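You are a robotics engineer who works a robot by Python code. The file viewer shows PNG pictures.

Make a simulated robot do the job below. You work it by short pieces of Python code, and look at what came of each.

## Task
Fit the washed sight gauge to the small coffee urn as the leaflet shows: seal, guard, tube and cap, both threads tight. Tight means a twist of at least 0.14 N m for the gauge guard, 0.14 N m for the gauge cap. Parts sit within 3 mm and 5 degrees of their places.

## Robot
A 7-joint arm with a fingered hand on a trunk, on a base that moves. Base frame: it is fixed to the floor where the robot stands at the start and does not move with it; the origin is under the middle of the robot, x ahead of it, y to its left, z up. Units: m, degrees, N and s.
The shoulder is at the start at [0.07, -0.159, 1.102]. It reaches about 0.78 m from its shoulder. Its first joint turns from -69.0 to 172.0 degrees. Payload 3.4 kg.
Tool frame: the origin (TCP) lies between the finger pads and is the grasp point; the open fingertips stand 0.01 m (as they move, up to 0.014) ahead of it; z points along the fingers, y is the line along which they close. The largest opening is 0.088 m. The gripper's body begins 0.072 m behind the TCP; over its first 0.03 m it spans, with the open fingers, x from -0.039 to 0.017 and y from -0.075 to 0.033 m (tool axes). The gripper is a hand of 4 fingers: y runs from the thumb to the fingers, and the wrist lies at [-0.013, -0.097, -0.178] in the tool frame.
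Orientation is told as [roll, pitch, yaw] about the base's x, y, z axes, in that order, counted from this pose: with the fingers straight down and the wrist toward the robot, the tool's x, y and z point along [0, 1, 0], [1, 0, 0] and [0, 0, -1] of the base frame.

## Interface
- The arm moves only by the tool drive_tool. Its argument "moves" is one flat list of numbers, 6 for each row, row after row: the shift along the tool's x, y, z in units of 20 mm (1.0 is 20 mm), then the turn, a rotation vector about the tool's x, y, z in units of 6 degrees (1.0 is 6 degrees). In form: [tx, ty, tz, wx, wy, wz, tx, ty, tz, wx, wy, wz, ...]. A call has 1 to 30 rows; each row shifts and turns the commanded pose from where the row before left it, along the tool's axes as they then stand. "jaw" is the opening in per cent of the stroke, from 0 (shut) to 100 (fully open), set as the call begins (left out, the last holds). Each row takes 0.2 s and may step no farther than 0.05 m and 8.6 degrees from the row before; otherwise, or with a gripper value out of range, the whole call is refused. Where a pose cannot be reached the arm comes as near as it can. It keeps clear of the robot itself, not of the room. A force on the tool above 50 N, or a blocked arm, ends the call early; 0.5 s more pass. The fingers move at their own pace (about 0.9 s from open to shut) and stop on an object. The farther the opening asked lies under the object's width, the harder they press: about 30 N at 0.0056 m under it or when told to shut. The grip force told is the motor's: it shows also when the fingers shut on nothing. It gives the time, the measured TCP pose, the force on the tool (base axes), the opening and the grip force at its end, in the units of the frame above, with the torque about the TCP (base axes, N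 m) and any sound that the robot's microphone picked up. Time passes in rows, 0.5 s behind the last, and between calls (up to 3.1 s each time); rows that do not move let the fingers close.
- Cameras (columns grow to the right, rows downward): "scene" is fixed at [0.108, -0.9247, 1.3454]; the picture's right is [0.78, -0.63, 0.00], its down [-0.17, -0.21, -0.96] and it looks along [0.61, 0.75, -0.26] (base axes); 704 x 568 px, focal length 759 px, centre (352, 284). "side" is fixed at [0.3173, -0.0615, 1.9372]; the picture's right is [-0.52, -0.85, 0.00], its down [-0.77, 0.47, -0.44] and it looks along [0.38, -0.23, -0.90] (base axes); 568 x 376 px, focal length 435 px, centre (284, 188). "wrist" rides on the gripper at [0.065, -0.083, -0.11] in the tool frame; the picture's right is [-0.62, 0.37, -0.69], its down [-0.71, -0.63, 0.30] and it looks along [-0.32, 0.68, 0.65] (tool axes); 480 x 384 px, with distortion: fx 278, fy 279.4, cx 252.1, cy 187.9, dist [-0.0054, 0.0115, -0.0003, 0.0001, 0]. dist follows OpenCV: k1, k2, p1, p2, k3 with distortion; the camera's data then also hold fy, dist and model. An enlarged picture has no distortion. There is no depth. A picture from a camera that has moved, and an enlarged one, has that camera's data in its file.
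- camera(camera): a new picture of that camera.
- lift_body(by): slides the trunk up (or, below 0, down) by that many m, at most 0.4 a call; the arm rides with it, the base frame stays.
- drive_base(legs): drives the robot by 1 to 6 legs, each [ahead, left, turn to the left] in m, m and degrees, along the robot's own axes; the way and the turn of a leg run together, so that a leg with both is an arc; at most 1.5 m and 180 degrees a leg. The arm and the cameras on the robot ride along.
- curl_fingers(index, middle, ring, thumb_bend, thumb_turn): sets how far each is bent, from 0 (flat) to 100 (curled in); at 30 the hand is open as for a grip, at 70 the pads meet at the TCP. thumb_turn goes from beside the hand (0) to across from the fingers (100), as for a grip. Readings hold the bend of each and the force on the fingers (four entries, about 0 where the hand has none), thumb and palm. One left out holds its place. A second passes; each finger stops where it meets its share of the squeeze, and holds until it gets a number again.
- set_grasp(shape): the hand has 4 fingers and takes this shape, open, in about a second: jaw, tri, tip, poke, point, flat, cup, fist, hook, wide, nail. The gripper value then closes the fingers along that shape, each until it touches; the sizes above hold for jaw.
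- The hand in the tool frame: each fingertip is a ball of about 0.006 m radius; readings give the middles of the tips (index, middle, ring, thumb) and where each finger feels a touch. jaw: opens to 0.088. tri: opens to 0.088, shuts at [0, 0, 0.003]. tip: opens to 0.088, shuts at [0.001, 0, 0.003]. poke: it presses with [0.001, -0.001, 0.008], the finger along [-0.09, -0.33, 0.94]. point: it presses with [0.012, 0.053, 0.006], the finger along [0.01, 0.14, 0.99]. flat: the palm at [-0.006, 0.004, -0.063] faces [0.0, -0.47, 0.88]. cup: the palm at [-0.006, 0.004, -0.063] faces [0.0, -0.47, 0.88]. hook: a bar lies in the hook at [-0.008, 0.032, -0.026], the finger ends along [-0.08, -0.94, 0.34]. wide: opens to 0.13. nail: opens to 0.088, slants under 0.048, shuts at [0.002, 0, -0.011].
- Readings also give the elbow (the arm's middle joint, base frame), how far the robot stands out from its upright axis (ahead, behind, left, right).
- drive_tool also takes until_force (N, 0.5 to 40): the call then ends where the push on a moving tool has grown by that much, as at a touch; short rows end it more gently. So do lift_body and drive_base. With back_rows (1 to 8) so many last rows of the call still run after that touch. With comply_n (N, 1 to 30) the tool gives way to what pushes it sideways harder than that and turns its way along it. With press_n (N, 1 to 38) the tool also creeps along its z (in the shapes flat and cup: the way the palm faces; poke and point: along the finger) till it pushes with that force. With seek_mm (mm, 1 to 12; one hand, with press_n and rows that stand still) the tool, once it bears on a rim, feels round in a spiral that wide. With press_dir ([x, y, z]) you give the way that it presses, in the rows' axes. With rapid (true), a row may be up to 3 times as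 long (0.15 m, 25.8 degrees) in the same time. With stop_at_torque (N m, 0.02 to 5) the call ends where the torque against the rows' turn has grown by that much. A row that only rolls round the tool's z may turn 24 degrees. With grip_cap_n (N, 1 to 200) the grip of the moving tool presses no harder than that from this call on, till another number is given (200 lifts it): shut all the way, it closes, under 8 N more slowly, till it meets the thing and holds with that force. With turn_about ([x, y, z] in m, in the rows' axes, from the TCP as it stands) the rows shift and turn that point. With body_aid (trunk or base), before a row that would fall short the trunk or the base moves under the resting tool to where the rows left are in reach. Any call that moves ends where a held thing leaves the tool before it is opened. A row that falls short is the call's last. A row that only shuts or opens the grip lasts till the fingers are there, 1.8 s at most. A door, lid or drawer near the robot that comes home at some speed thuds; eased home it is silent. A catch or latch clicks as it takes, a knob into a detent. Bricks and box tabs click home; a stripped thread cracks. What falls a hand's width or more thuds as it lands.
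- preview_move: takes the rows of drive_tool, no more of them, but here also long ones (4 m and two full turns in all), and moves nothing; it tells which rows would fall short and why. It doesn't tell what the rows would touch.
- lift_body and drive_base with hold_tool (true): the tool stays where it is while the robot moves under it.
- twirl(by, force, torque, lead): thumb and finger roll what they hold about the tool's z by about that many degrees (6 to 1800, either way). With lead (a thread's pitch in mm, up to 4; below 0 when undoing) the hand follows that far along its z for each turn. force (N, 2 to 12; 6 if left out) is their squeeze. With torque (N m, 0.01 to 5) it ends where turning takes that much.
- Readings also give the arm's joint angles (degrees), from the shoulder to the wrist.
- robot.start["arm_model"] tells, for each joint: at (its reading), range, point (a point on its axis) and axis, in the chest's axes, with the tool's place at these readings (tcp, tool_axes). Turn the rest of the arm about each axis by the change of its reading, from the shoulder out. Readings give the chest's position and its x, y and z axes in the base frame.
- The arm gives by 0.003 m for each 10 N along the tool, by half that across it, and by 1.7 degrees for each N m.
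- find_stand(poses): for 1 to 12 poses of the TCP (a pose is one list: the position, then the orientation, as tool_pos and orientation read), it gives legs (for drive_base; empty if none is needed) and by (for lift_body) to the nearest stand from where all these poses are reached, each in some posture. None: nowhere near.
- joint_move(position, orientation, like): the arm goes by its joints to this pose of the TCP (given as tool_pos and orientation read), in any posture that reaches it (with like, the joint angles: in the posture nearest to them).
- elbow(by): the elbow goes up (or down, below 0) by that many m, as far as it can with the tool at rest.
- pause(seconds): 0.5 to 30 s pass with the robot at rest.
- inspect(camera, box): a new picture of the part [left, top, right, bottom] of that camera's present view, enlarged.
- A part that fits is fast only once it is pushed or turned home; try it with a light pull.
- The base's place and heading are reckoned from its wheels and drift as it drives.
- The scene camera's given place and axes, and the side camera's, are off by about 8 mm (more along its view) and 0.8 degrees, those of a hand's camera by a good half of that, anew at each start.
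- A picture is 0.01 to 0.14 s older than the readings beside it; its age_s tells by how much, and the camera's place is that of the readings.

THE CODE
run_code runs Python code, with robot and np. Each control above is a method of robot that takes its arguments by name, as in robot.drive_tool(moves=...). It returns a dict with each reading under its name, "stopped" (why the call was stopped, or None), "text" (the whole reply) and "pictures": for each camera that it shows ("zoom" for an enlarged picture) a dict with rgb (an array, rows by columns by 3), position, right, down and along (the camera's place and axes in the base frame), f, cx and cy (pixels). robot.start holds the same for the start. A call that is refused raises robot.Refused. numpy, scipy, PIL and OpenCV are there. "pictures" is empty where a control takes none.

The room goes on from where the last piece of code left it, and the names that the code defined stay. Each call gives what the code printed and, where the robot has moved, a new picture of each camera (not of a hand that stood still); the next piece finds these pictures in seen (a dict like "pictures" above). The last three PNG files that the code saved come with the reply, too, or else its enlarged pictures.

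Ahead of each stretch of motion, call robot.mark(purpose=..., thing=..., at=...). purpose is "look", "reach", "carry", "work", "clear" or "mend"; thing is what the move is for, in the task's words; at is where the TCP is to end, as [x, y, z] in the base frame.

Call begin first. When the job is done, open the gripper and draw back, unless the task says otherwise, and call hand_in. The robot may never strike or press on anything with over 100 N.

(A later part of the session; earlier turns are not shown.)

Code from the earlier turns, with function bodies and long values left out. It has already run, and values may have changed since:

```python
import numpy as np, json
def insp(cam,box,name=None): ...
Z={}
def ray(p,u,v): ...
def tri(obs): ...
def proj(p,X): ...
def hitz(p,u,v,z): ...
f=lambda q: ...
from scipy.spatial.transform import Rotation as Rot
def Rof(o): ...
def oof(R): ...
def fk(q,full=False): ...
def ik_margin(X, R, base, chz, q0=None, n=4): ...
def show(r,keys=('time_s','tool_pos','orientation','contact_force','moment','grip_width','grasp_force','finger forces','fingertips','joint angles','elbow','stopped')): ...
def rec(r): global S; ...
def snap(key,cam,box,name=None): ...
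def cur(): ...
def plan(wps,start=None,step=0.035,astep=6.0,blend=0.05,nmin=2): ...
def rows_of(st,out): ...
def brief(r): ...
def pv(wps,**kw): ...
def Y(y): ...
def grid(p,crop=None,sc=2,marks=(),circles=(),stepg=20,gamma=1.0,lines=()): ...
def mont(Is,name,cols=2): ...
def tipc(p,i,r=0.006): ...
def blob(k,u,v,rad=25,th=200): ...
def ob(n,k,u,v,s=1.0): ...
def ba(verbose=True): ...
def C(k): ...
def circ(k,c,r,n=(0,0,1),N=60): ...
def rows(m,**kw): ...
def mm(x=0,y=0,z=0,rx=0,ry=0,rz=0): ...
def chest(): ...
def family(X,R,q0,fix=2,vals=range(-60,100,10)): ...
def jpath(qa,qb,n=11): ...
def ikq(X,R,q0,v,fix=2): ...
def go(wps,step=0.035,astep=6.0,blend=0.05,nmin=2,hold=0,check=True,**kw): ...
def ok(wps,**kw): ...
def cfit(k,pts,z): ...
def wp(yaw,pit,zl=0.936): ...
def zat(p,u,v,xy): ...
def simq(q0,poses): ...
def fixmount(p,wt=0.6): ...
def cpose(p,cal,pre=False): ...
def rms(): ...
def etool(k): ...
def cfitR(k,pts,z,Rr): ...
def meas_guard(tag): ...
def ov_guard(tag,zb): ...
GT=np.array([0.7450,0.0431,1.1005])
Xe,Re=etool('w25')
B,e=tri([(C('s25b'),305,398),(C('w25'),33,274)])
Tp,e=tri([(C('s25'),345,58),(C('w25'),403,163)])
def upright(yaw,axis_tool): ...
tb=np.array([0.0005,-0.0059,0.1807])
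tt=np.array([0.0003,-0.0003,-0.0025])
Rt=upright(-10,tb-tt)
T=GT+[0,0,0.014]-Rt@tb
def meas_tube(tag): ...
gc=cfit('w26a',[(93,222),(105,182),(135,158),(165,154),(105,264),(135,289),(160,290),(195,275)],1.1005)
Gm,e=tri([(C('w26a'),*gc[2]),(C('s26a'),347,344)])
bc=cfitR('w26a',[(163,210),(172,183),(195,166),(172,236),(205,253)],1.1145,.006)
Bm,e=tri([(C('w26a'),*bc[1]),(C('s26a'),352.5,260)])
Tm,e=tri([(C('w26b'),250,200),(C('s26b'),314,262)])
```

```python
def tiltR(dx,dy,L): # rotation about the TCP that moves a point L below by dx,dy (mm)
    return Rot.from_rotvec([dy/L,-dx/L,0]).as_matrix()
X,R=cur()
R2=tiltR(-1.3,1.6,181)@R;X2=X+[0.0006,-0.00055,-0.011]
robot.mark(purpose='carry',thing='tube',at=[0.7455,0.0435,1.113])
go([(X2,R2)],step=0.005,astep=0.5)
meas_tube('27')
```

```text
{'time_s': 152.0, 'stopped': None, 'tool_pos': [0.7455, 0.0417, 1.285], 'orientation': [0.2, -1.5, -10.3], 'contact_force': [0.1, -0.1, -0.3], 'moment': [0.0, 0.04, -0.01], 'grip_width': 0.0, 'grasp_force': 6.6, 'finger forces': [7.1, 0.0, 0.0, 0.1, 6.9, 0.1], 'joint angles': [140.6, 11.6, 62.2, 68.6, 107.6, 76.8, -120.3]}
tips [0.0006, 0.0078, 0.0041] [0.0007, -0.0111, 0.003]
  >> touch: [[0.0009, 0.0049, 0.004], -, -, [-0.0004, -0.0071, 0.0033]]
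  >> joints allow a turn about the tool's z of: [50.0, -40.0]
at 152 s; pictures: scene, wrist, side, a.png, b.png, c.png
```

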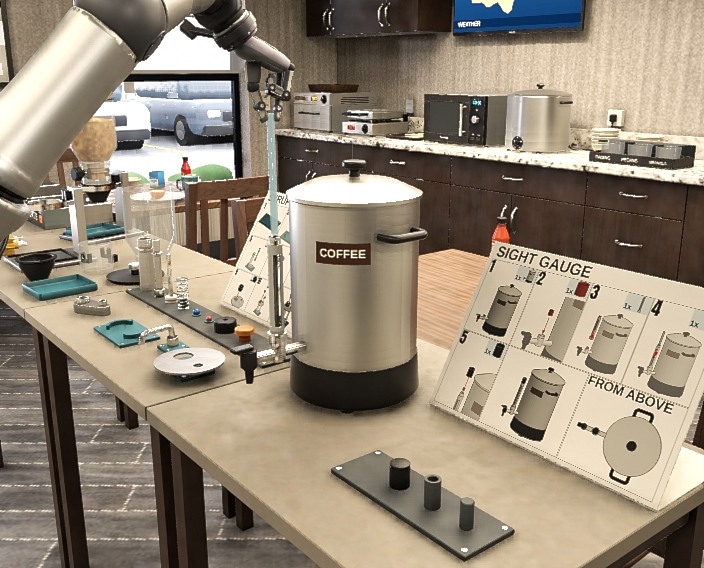

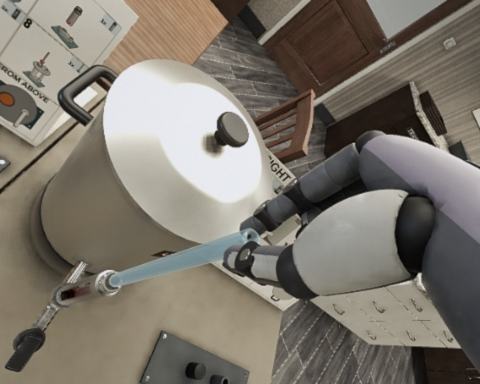

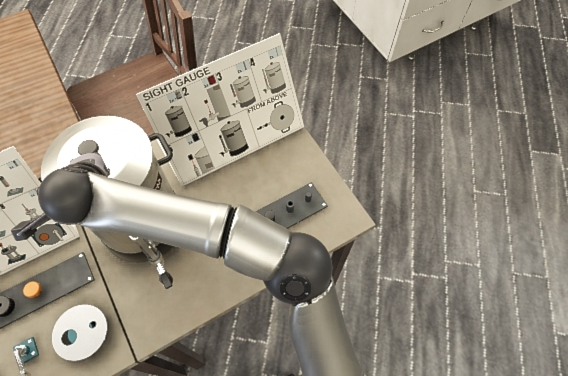

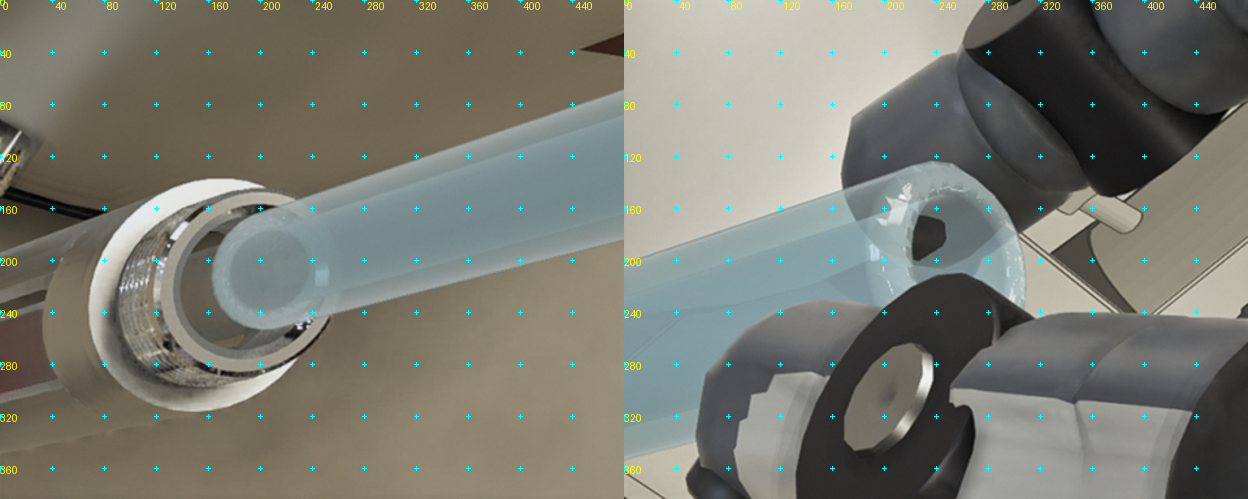

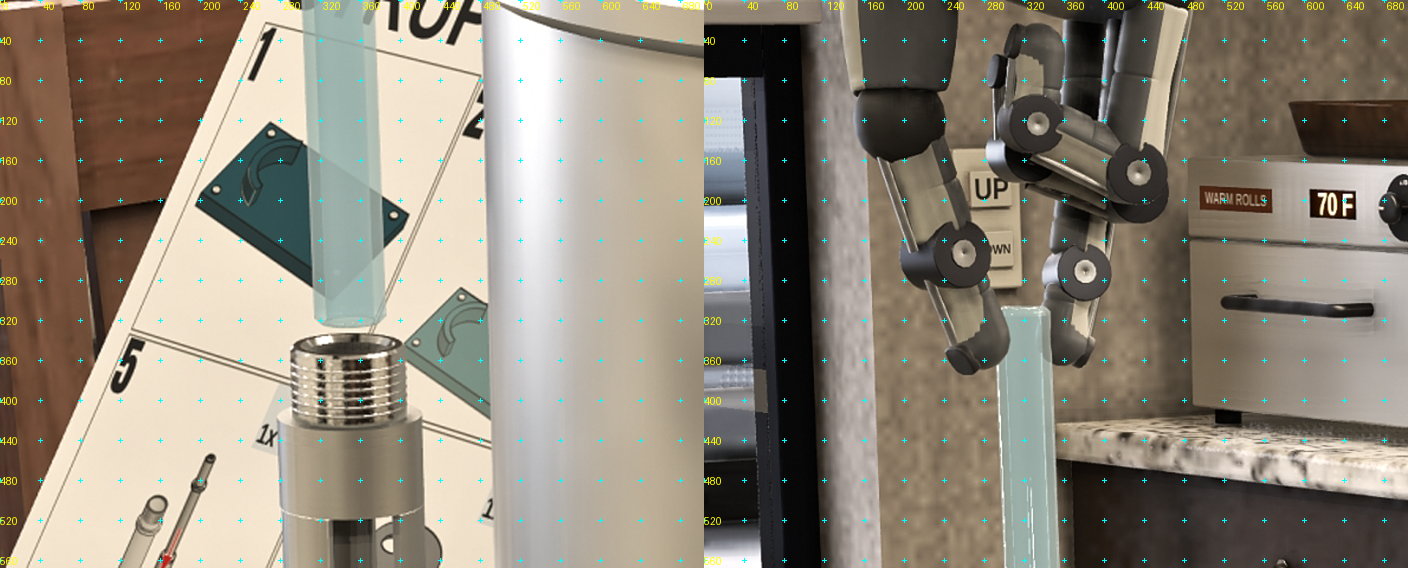

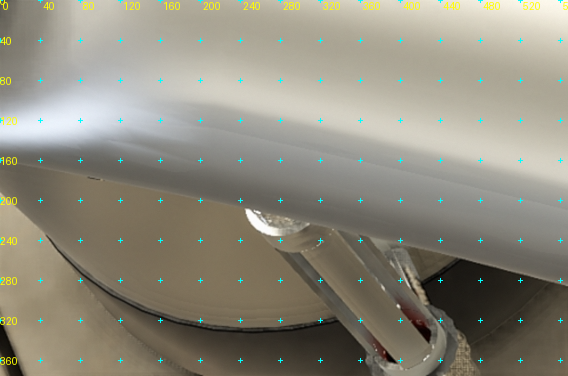

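```python
gc=cfit('w27a',[(123,217),(136,177),(165,151),(195,147),(136,260),(165,284),(192,287),(228,270)],1.1008);print(gc)
Gm,e=tri([(C('w27a'),*gc[2]),(C('s27a'),347,344)])
Bm,e=tri([(C('w27a'),*bc[1]),(C('s27a'),350,320)])
Tm,e=tri([(C('w27b'),250,200),(C('s27b'),321,310)])
d=(Bm-Gm)*1000;print(d,(Tm-Gm)*1000)
if np.abs(d[:2]).max()<1.5:
    X,R=cur();X2=X+[-d[0]/1000,-d[1]/1000,-0.001]
    zs=np.cumsum([.002,.002,.002,.003,.004]+[.005]*24)
    out=[(X2,R)]+[(X2-[0,0,z],R) for z in zs]
    m=rows_of((X,R),out);print(robot.preview_move(moves=m)['text'][:40],out[-1][0])
    robot.mark(purpose='carry',thing='tube',at=[float(X2[0]),float(X2[1]),1.113])
    rows(m,until_force=2.5)
    snap('s28a','scene',[245,295,310,360]);snap('s28b','scene',[235,170,315,265]);snap('w28a','wrist',[70,240,170,320]);snap('w28b','wrist',[170,200,290,296])
    mont([grid(Z[k],sc=1.3,stepg=40) for k in ('w28a','w28b')],'a');mont([grid(Z[k],sc=1,stepg=40) for k in ('s28a','s28b')],'b')
```

```text
(array([0.7454, 0.0427, 1.1008]), np.float64(0.009163020149504479), array([193.8603, 214.1538]), np.float64(0.00031544886366227133))
[ 0.6726 -0.2613  4.0488] [ -0.1646   1.1369 187.7451]
every row is in reach
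fingertips at the  [0.7448 0.042  1.151 ]
{'time_s': 158.6, 'stopped': None, 'tool_pos': [0.7465, 0.0431, 1.1508], 'orientation': [0.2, -1.5, -10.3], 'contact_force': [0.2, -0.5, -0.1], 'moment': [0.01, 0.03, -0.01], 'grip_width': 0.0013, 'grasp_force': 6.1, 'finger forces': [7.6, 0.0, 0.0, 0.1, 7.5, 0.1], 'joint angles': [135.7, 15.1, 54.0, 88.7, 97.2, 62.4, -102.4]}
tips [0.001, 0.0067, 0.0041] [0.0013, -0.0114, 0.0036]
  >> touch: [[0.0014, 0.0035, 0.0042], -, -, [0.0006, -0.008, 0.0033]]
  >> joints allow a turn about the tool's z of: [80.0, -50.0]
at 159 s; pictures: scene, wrist, side, a.png, b.png
```

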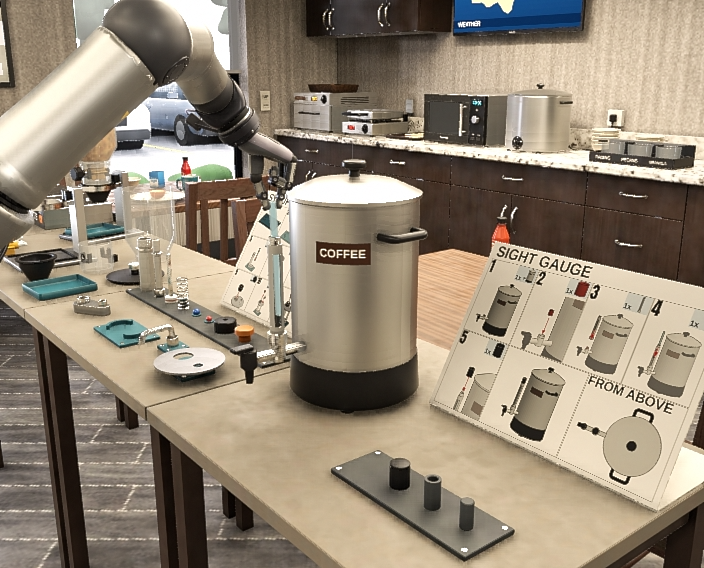

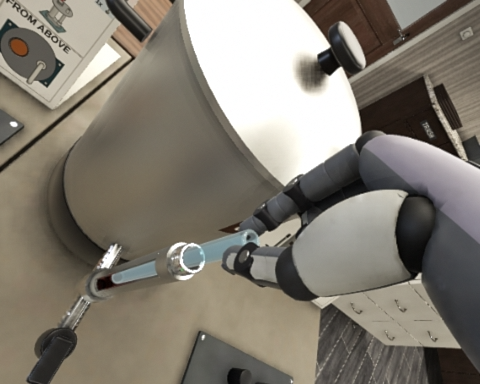

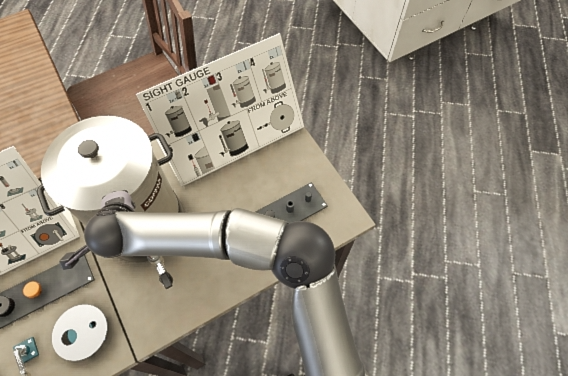

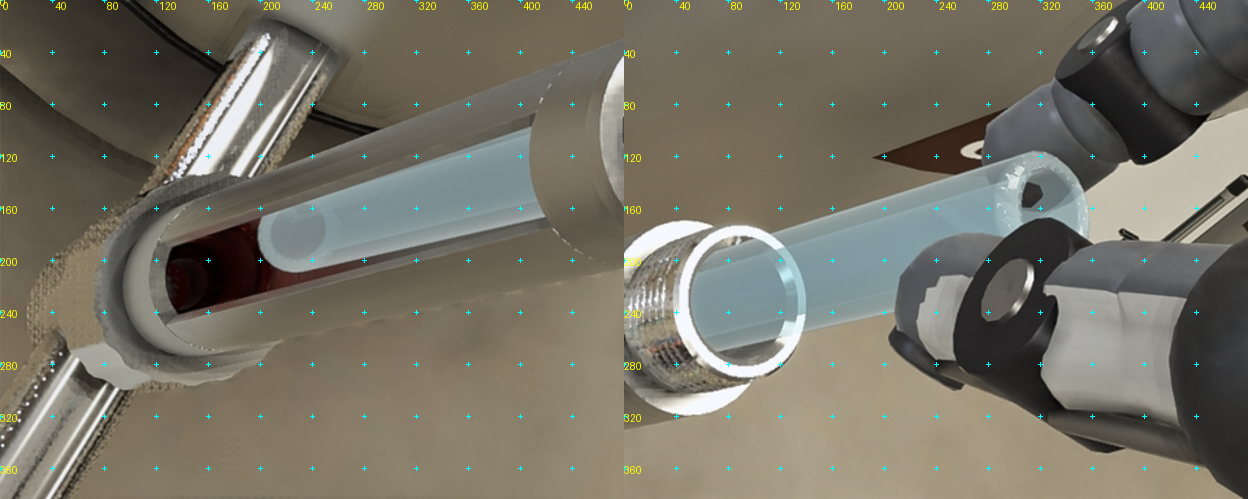

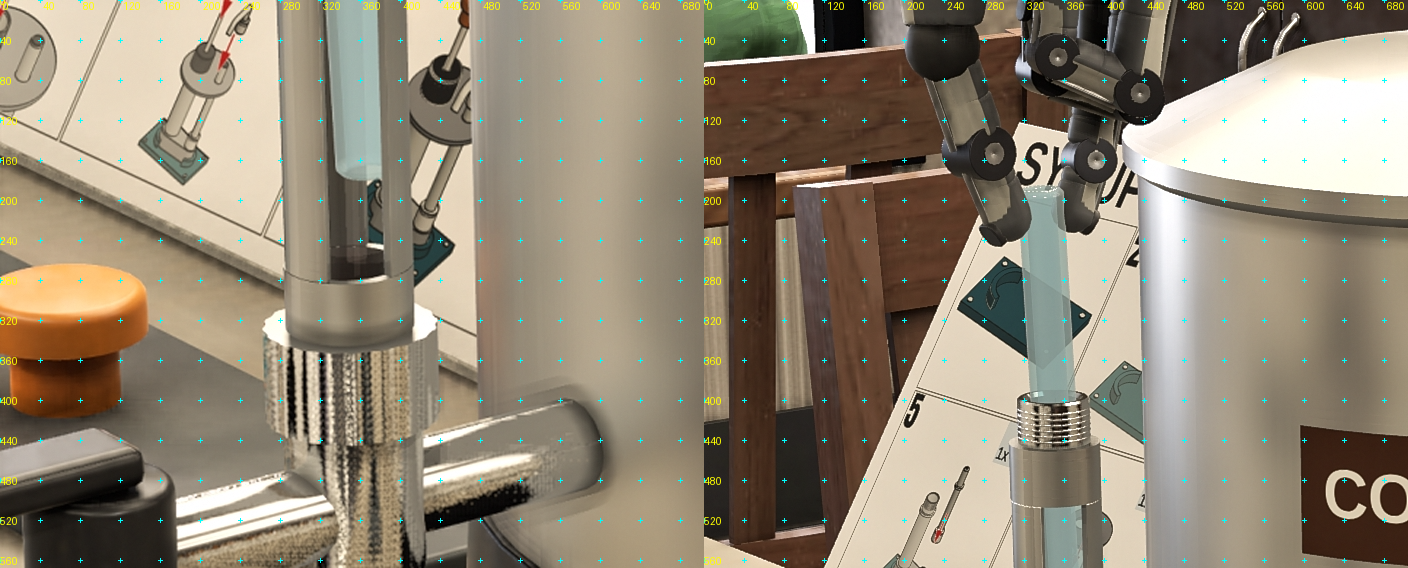

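```python
p=C('s28a');print(zat(p,367.5,169,GT),zat(p,346,169,GT),zat(p,349,262,GT))
Bm,e=tri([(C('w28a'),230,175),(p,367.5,169)]);print('bottom',Bm,e)
rb=cfitR('w28a',[(95,220),(104,186),(130,160),(102,250),(128,270),(155,273)],0.9416,.012);print('guard base',rb)
Tm,e=tri([(C('w28b'),322,163),(C('s28b'),339.5,190)]);print('top',Tm,e)
gc=cfit('w28b',[(42,228),(55,188),(90,172),(125,190),(139,235),(125,275),(95,290),(58,272)],1.1008);print('guard top',gc)
Gm,e=tri([(C('w28b'),*gc[2]),(C('s28b'),350,398)]);print(Gm,e)
print('tube at mouth',Tm+(Bm-Tm)*(Tm[2]-1.1008)/(Tm[2]-Bm[2]))
print(etool('w28a')[0])
```

```text
(np.float64(0.9723521733916909), np.float64(0.00447382665497394)) (np.float64(0.9724873312346984), np.float64(0.0005156153067983679)) (np.float64(0.9543420578523727), np.float64(0.0005568851868957056))
bottom [0.7501 0.0428 0.9715] [np.float64(9.13694168150524e-05), np.float64(9.136941681510866e-05)]
guard base (array([0.7456, 0.0437, 0.9416]), array([158.582 , 211.1129]), np.float64(0.00017809668135724925))
top [0.7445 0.0445 1.155 ] [np.float64(0.0011565561028480697), np.float64(0.0011565561028483442)]
guard top (array([0.7451, 0.0437, 1.1008]), np.float64(0.00901017492548943), array([ 92.4235, 229.6076]), np.float64(0.0001746845351200902))
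[0.7456 0.0433 1.1005] [np.float64(0.0004098141681628514), np.float64(0.0004098141681630072)]
tube at mouth [0.7462 0.044  1.1008]
[0.7463 0.0433 1.1507]
at 159 s; pictures: none, as the robot has not moved
```

```python
X,R=cur()
R2=tiltR(-5.2,1.3,181)@R;X2=X+[0.0008,-0.0006,-0.012]
go([(X2,R2)],step=0.004,astep=0.6,until_force=3)
def meas2(t):
    snap('s%sa'%t,'scene',[245,295,310,360]);snap('s%sb'%t,'scene',[235,185,315,265]);snap('w%sa'%t,'wrist',[70,240,170,320]);snap('w%sb'%t,'wrist',[170,200,290,296])
    mont([grid(Z[k%t],sc=1.3,stepg=40) for k in ('w%sa','w%sb')],'a');mont([grid(Z[k%t],sc=1,stepg=40) for k in ('s%sa','s%sb')],'b')
meas2('29')
```

```text
{'time_s': 160.1, 'stopped': None, 'tool_pos': [0.7459, 0.0433, 1.1389], 'orientation': [0.4, 0.2, -10.1], 'contact_force': [-0.4, 0.0, 0.1], 'moment': [-0.01, 0.02, 0.01], 'grip_width': 0.003, 'grasp_force': 6.5, 'finger forces': [7.4, 0.0, 0.0, 0.0, 7.4, 0.0], 'joint angles': [134.1, 15.1, 53.9, 88.2, 97.6, 61.8, -102.9]}
tips [0.0021, 0.008, 0.0037] [0.0002, -0.0103, 0.0033]
  >> touch: [[0.0009, 0.0058, 0.0041], -, -, [0.0016, -0.0073, 0.003]]
  >> joints allow a turn about the tool's z of: [80.0, -50.0]
at 160 s; pictures: scene, wrist, side, a.png, b.png
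```

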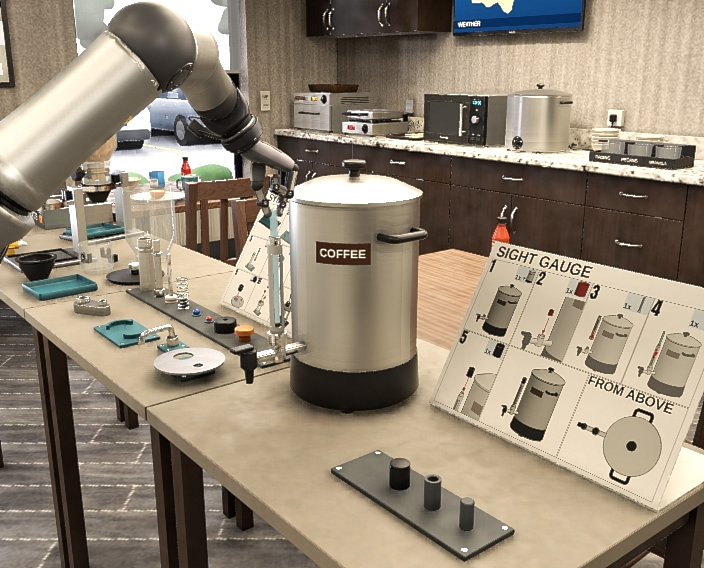

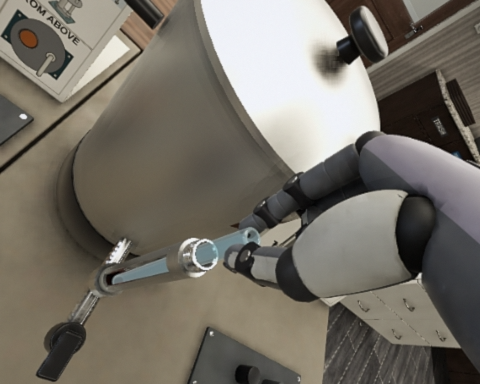

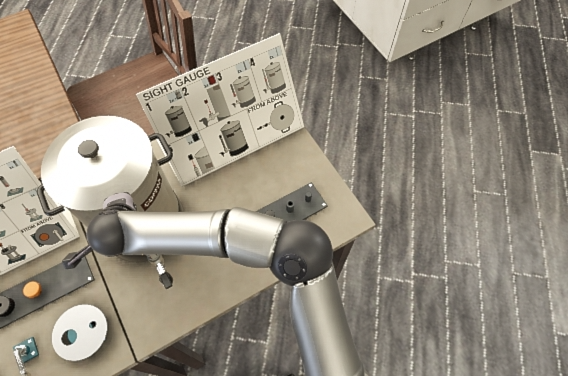

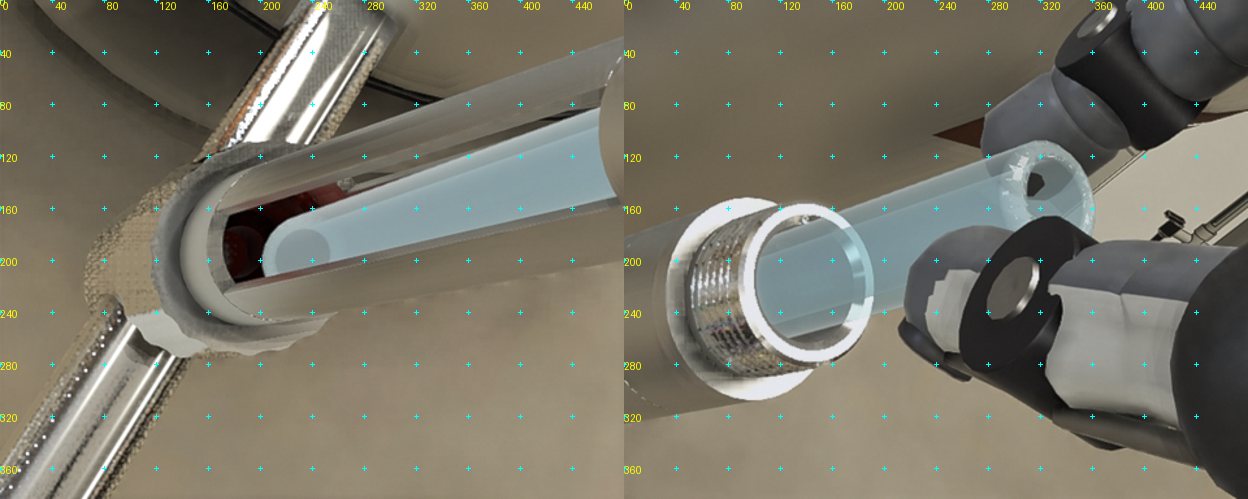

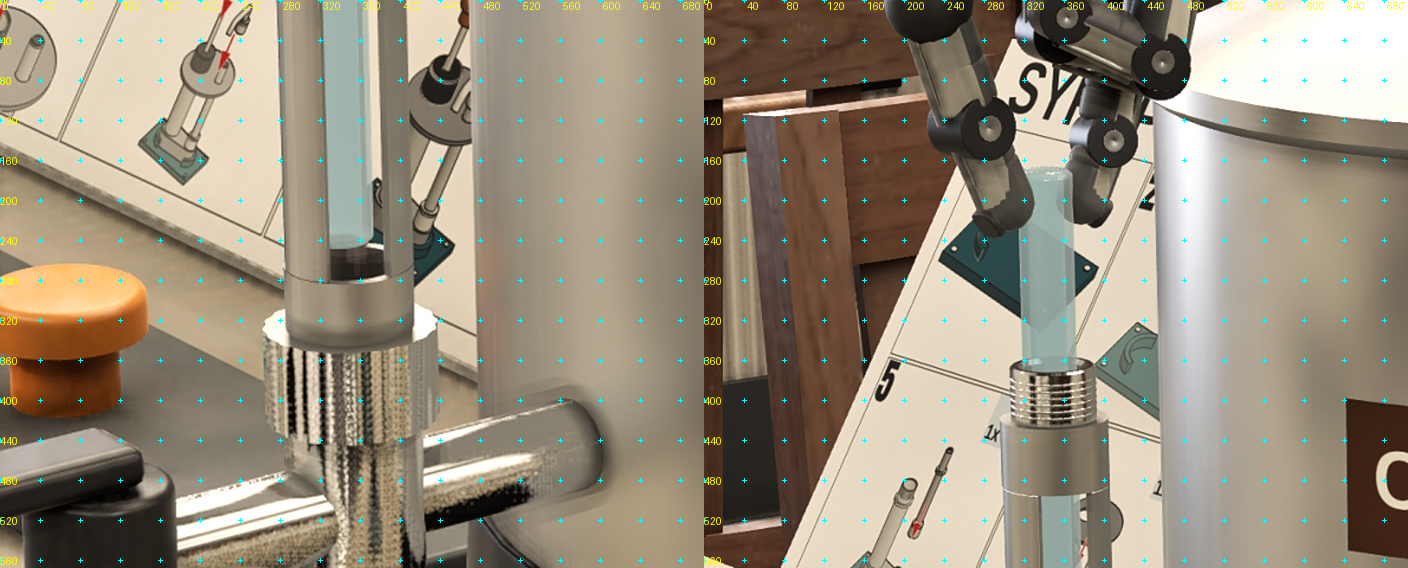

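```python
p=C('s29a')
Bm,e=tri([(C('w29a'),233,195),(p,341.5,238)]);print('bottom',Bm,e)
rb=cfitR('w29a',[(139,195),(148,162),(175,135),(146,224),(172,244),(200,248)],0.9416,.012);print('guard base',rb)
d=(Bm-rb[0])*1000;print(d)
Tm,e=tri([(C('w29b'),326,155),(C('s29b'),343,171)]);print('top',Tm,e)
```

```text
bottom [0.7427 0.042  0.9596] [np.float64(0.0006282770601189699), np.float64(0.0006282770601185805)]
guard base (array([0.7452, 0.0436, 0.9416]), array([203.2725, 186.1097]), np.float64(0.00017923809609192605))
[-2.4788 -1.5706 17.9903]
top [0.7459 0.0449 1.1434] [np.float64(0.001102546849900347), np.float64(0.001102546849900175)]
at 160 s; pictures: none, as the robot has not moved
```

```python
X,R=cur()
R2=tiltR(2.4,1.8,181)@R;X2=X+[-0.0003,-0.0004,-0.012]
go([(X2,R2)],step=0.004,astep=0.6,until_force=3)
meas2('30');snap('w30c','wrist',[95,255,145,295]);grid(Z['w30c'],sc=2,stepg=40,gamma=.6).save('c.png')
```

```text
{'time_s': 161.6, 'stopped': None, 'tool_pos': [0.746, 0.0423, 1.1275], 'orientation': [0.9, 0.0, -10.2], 'contact_force': [0.1, -0.2, 0.4], 'moment': [0.0, -0.03, 0.0], 'grip_width': 0.003, 'grasp_force': 5.8, 'finger forces': [7.4, 0.1, 0.0, 0.0, 7.2, 0.0], 'joint angles': [133.7, 15.5, 53.0, 89.9, 96.1, 60.3, -100.7]}
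tips [0.0021, 0.008, 0.0037] [0.0009, -0.0103, 0.0031]
  >> touch: [[0.0005, 0.0055, 0.0039], -, -, [0.0008, -0.0072, 0.0032]]
  >> joints allow a turn about the tool's z of: [90.0, -50.0]
at 162 s; pictures: scene, wrist, side, a.png, b.png, c.png
```

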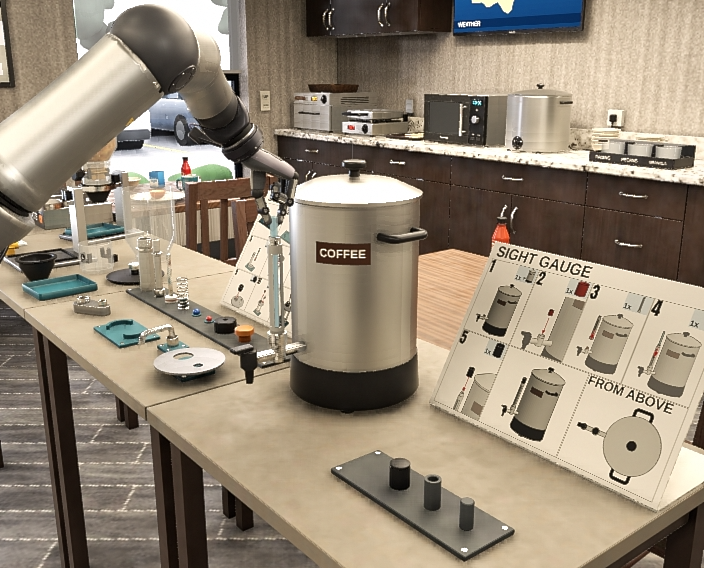

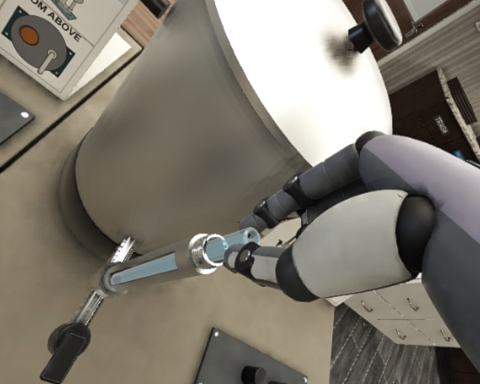

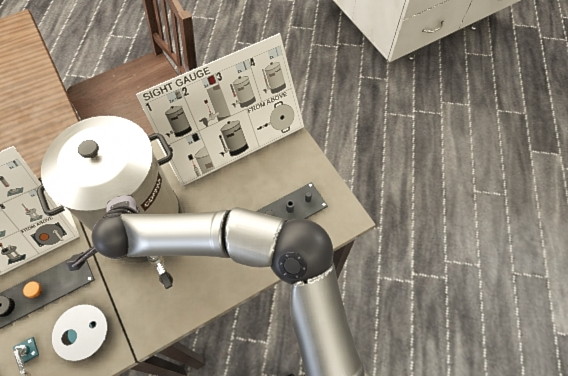

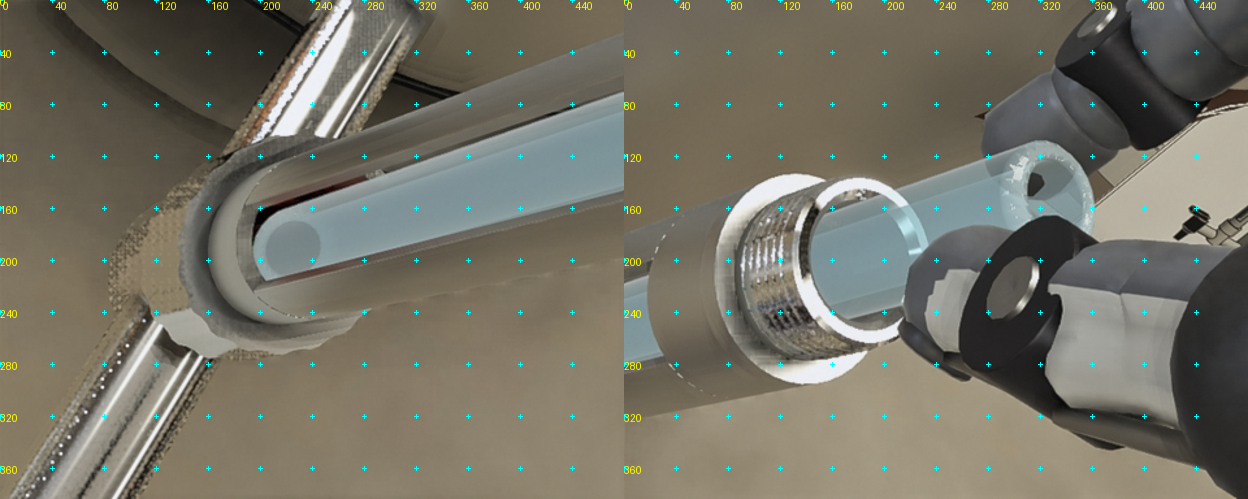

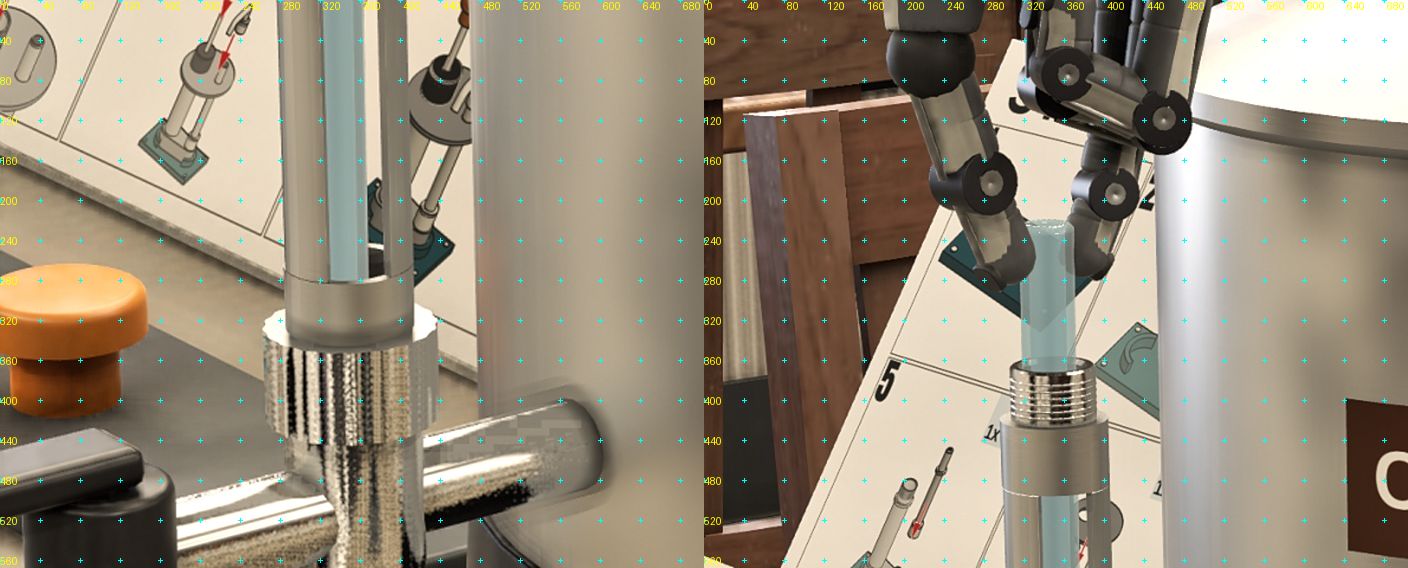

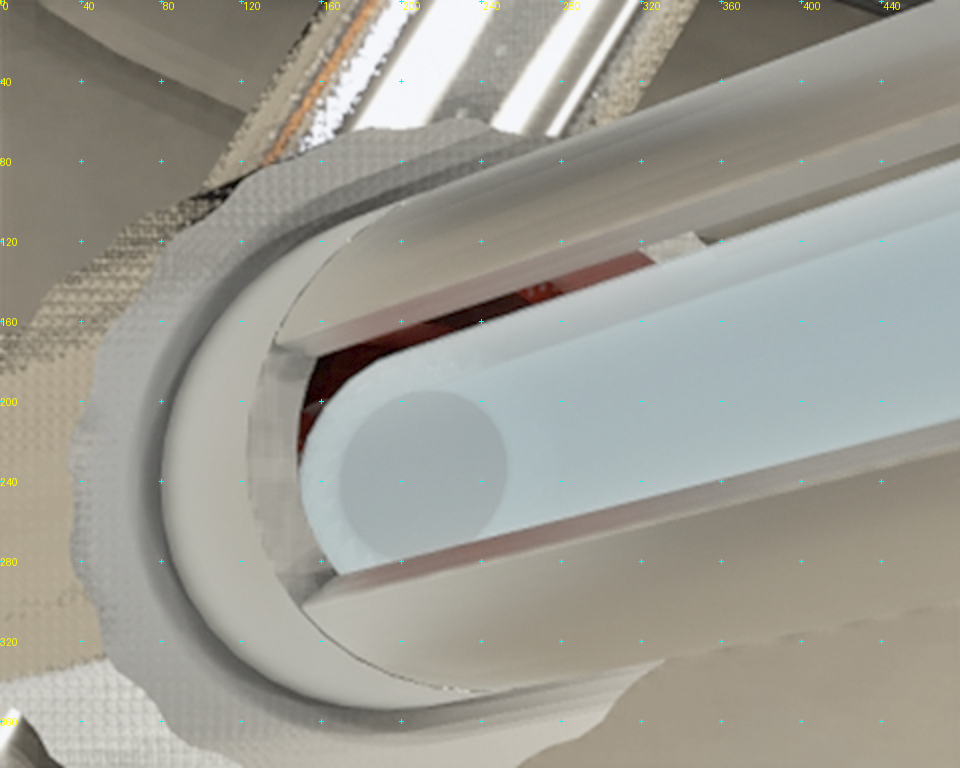

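```python
rb=cfitR('w30c',[(80,238),(97,178),(150,120),(95,296),(145,343),(195,353)],0.9416,.012);print('guard base',rb)
for z in (0.9465,0.9475,0.9485):
    b=hitz(C('w30c'),211,237,z);d=(b-rb[0])*1000;print(z,d,d[:2]@[.835,-.55])
print(zat(C('s30b'),345,224,GT),zat(C('s29b'),343,171,GT),zat(C('s30b'),350,366,GT))
```

```text
guard base (array([0.7451, 0.0435, 0.9416]), array([211.7297, 224.2372]), np.float64(6.365220248190535e-05))
0.9465 [-2.1847  0.7079  4.9   ] -2.2135600734967444
0.9475 [-2.4126  0.9692  5.9   ] -2.547583008338918
0.9485 [-2.6405  1.2305  6.9   ] -2.8816059431809906
(np.float64(1.1326936034844257), np.float64(0.0006981790039770502)) (np.float64(1.144463774938553), np.float64(0.0006066655928315047)) (np.float64(1.1008455610323669), np.float64(0.0008668936079012774))
at 162 s; pictures: none, as the robot has not moved
```

```python
X,R=cur()
R2=tiltR(2.0,-0.9,181)@R;X2=X+[0,0,-0.001]
out=[(X2,R2)]+[(X2+[0,0,-0.0015*i],R2) for i in range(1,13)]
robot.mark(purpose='work',thing='tube',at=[0.746,0.0423,1.112])
rows(rows_of((X,R),out),until_force=4)
meas2('31');snap('w31c','wrist',[95,255,145,295]);grid(Z['w31c'],sc=2,stepg=40,gamma=.6).save('c.png')
```

```text
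{'time_s': 163.7, 'stopped': "stopped in row 8: the force on the tool changed by as much as was asked; the commanded pose now lies on the row's line, as far along as the tool got", 'tool_pos': [0.7461, 0.0428, 1.1214], 'orientation': [0.9, -0.9, -10.2], 'contact_force': [-0.1, -1.2, 1.7], 'moment': [0.02, 0.0, -0.05], 'grip_width': 0.0024, 'grasp_force': 5.8, 'finger forces': [7.5, 0.0, 0.0, 0.0, 7.4, 0.0], 'joint angles': [133.5, 15.2, 52.4, 91.0, 94.4, 59.3, -98.7]}
tips [0.0021, 0.008, 0.0037] [0.0009, -0.0103, 0.0031]
  >> touch: [[0.0018, 0.0048, 0.0045], -, -, [0.0011, -0.006, 0.0026]]
  >> joints allow a turn about the tool's z of: [90.0, -50.0]
  >> stopped in row 8: the force on the tool changed by as much as was asked; the commanded pose now lies on the row's line, as far along as the tool got
at 164 s; pictures: scene, wrist, side, a.png, b.png, c.png
```

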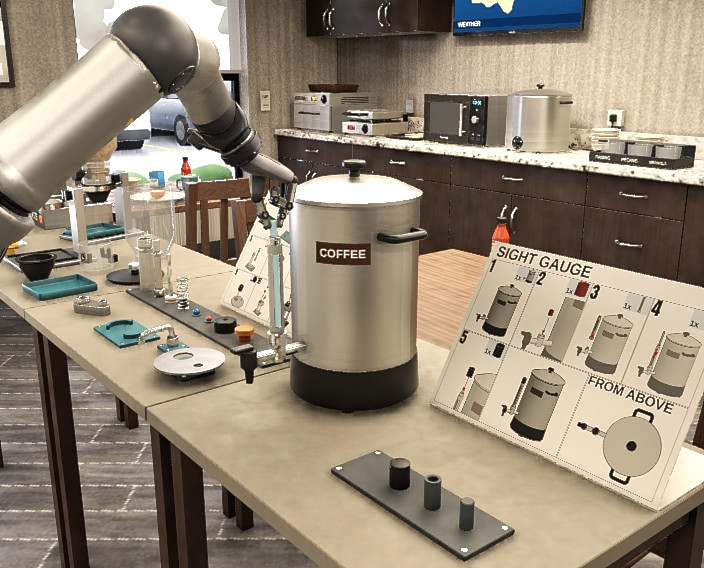

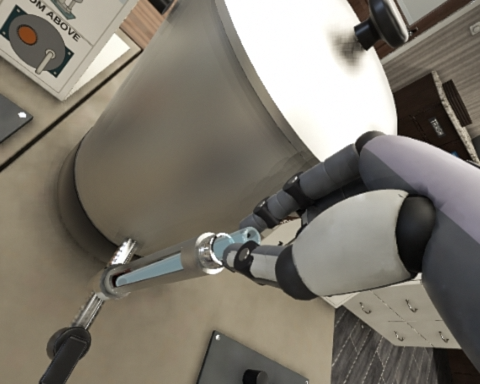

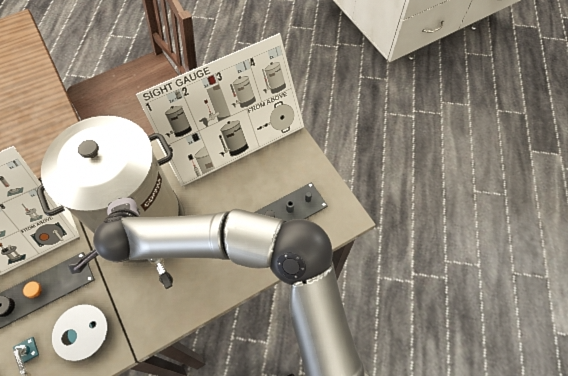

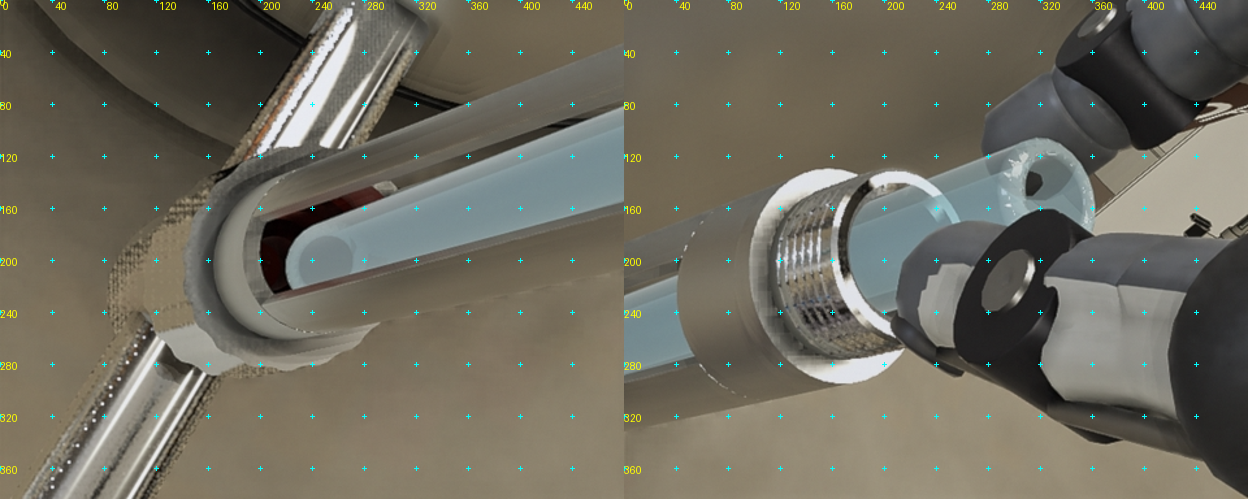

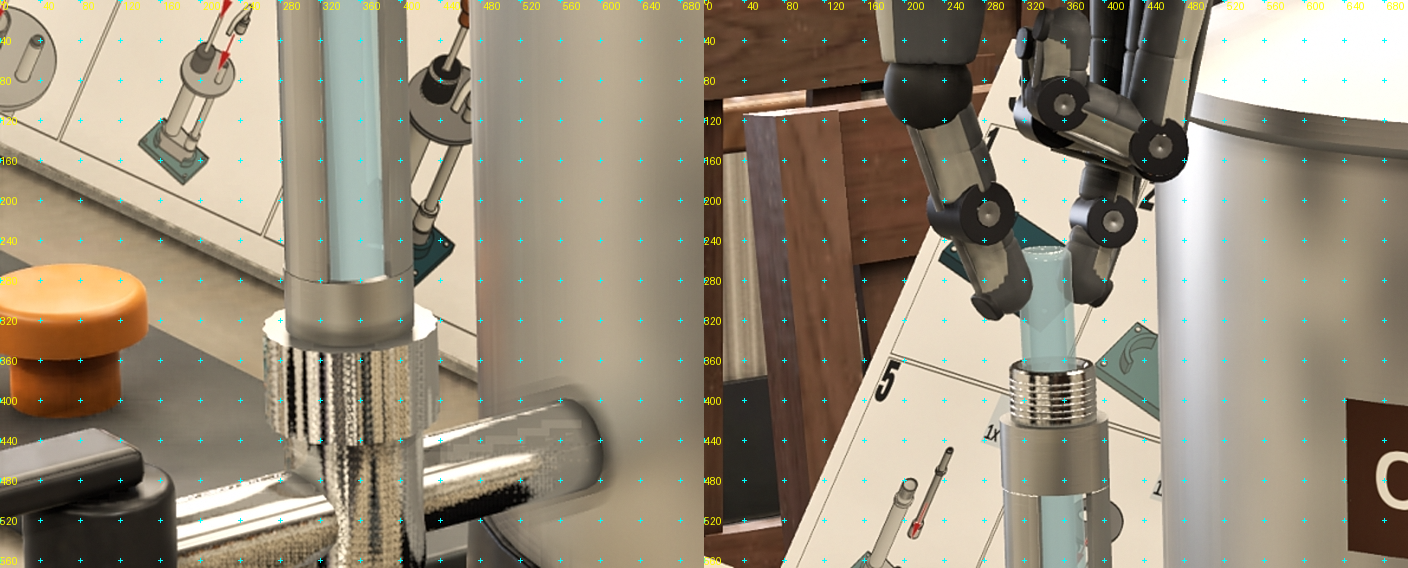

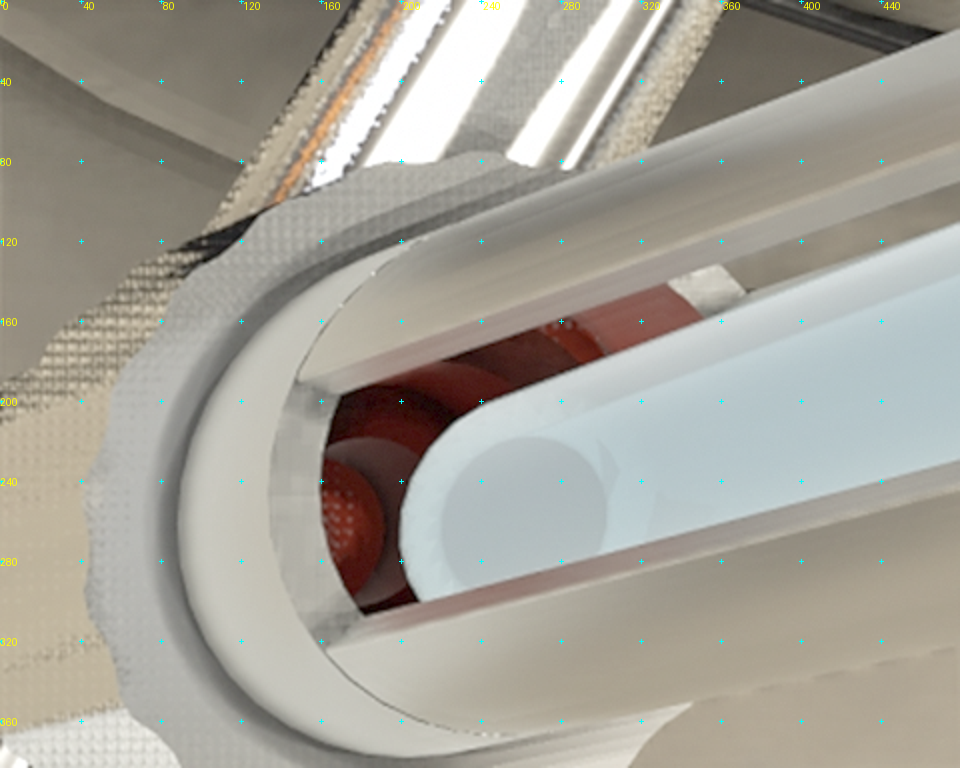

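```python
rb=cfitR('w31c',[(89,260),(106,198),(158,140),(104,317),(152,364),(205,376)],0.9416,.012);print('guard base',rb)
zt=zat(C('s31b'),343,251,GT);print(zt,zat(C('s31b'),350,366,GT))
for z in (0.9405,0.9415,0.9425):
    b=hitz(C('w31c'),261,259,z);d=(b-rb[0])*1000;print(z,d,d[:2]@[.835,-.55])
# top of tube and guard mouth, same pictures
for tag,gp,tp,sp in (('29',[(93,220),(106,178),(140,157),(175,175),(192,222),(178,262),(145,278),(110,260)],(326,155),(343,171)),('30',[(130,200),(143,158),(178,137),(213,152),(140,237),(180,263)],(326,155),(345,224)),('31',[(161,195),(173,152),(206,130),(243,146),(173,234),(205,258)],(326,153),(343,251))):
    gc=cfitR('w%sb'%tag,gp,1.1008,.009);z=zat(C('s%sb'%tag),*sp,GT);t=hitz(C('w%sb'%tag),*tp,z[0]-0.0005);d=(t-gc[0])*1000
    print(tag,gc[0],gc[2],'top rel',d,'lat',d[:2]@[.835,-.55],(z[1]-0.00087)*1000)
```

```text
guard base (array([0.746 , 0.0429, 0.9416]), array([223.0624, 244.4747]), np.float64(7.528765693815866e-05))
(np.float64(1.126687332848955), np.float64(8.433858648899628e-05)) (np.float64(1.1008455610323669), np.float64(0.0008668936079012774))
0.9405 [ 0.6116 -4.2641 -1.1   ] 2.855912822631555
0.9415 [ 0.3651 -3.9789 -0.1   ] 2.493220957789525
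0.9425 [ 0.1185 -3.6938  0.9   ] 2.130529092947596
29 [0.7448 0.0432 1.1008] 0.0003431380931285654 top rel [-0.5063  3.0137 43.1638] lat -2.0803009764045135 -0.26333440716849527
30 [0.7446 0.0438 1.1008] 0.00032407855271337875 top rel [-0.4422  1.1189 31.3936] lat -0.9846665594790224 -0.1718209960229498
31 [0.7456 0.0434 1.1008] 0.0003383416072148971 top rel [-0.8465  2.2386 25.3873] lat -1.938036372265964 -0.7856614135110037
at 164 s; pictures: none, as the robot has not moved
```

```python
snap('s32','scene',[255,210,297,252]);snap('w32','wrist',[185,218,265,282])
grid(Z['s32'],sc=1.6,stepg=40,gamma=.9).save('a.png');grid(Z['w32'],sc=2.3,stepg=20,gamma=1).save('b.png')
print(Z['s32']['f'],Z['w32']['f'])
```

```text
10261.6 1667.8
at 164 s; pictures: a.png, b.png
```

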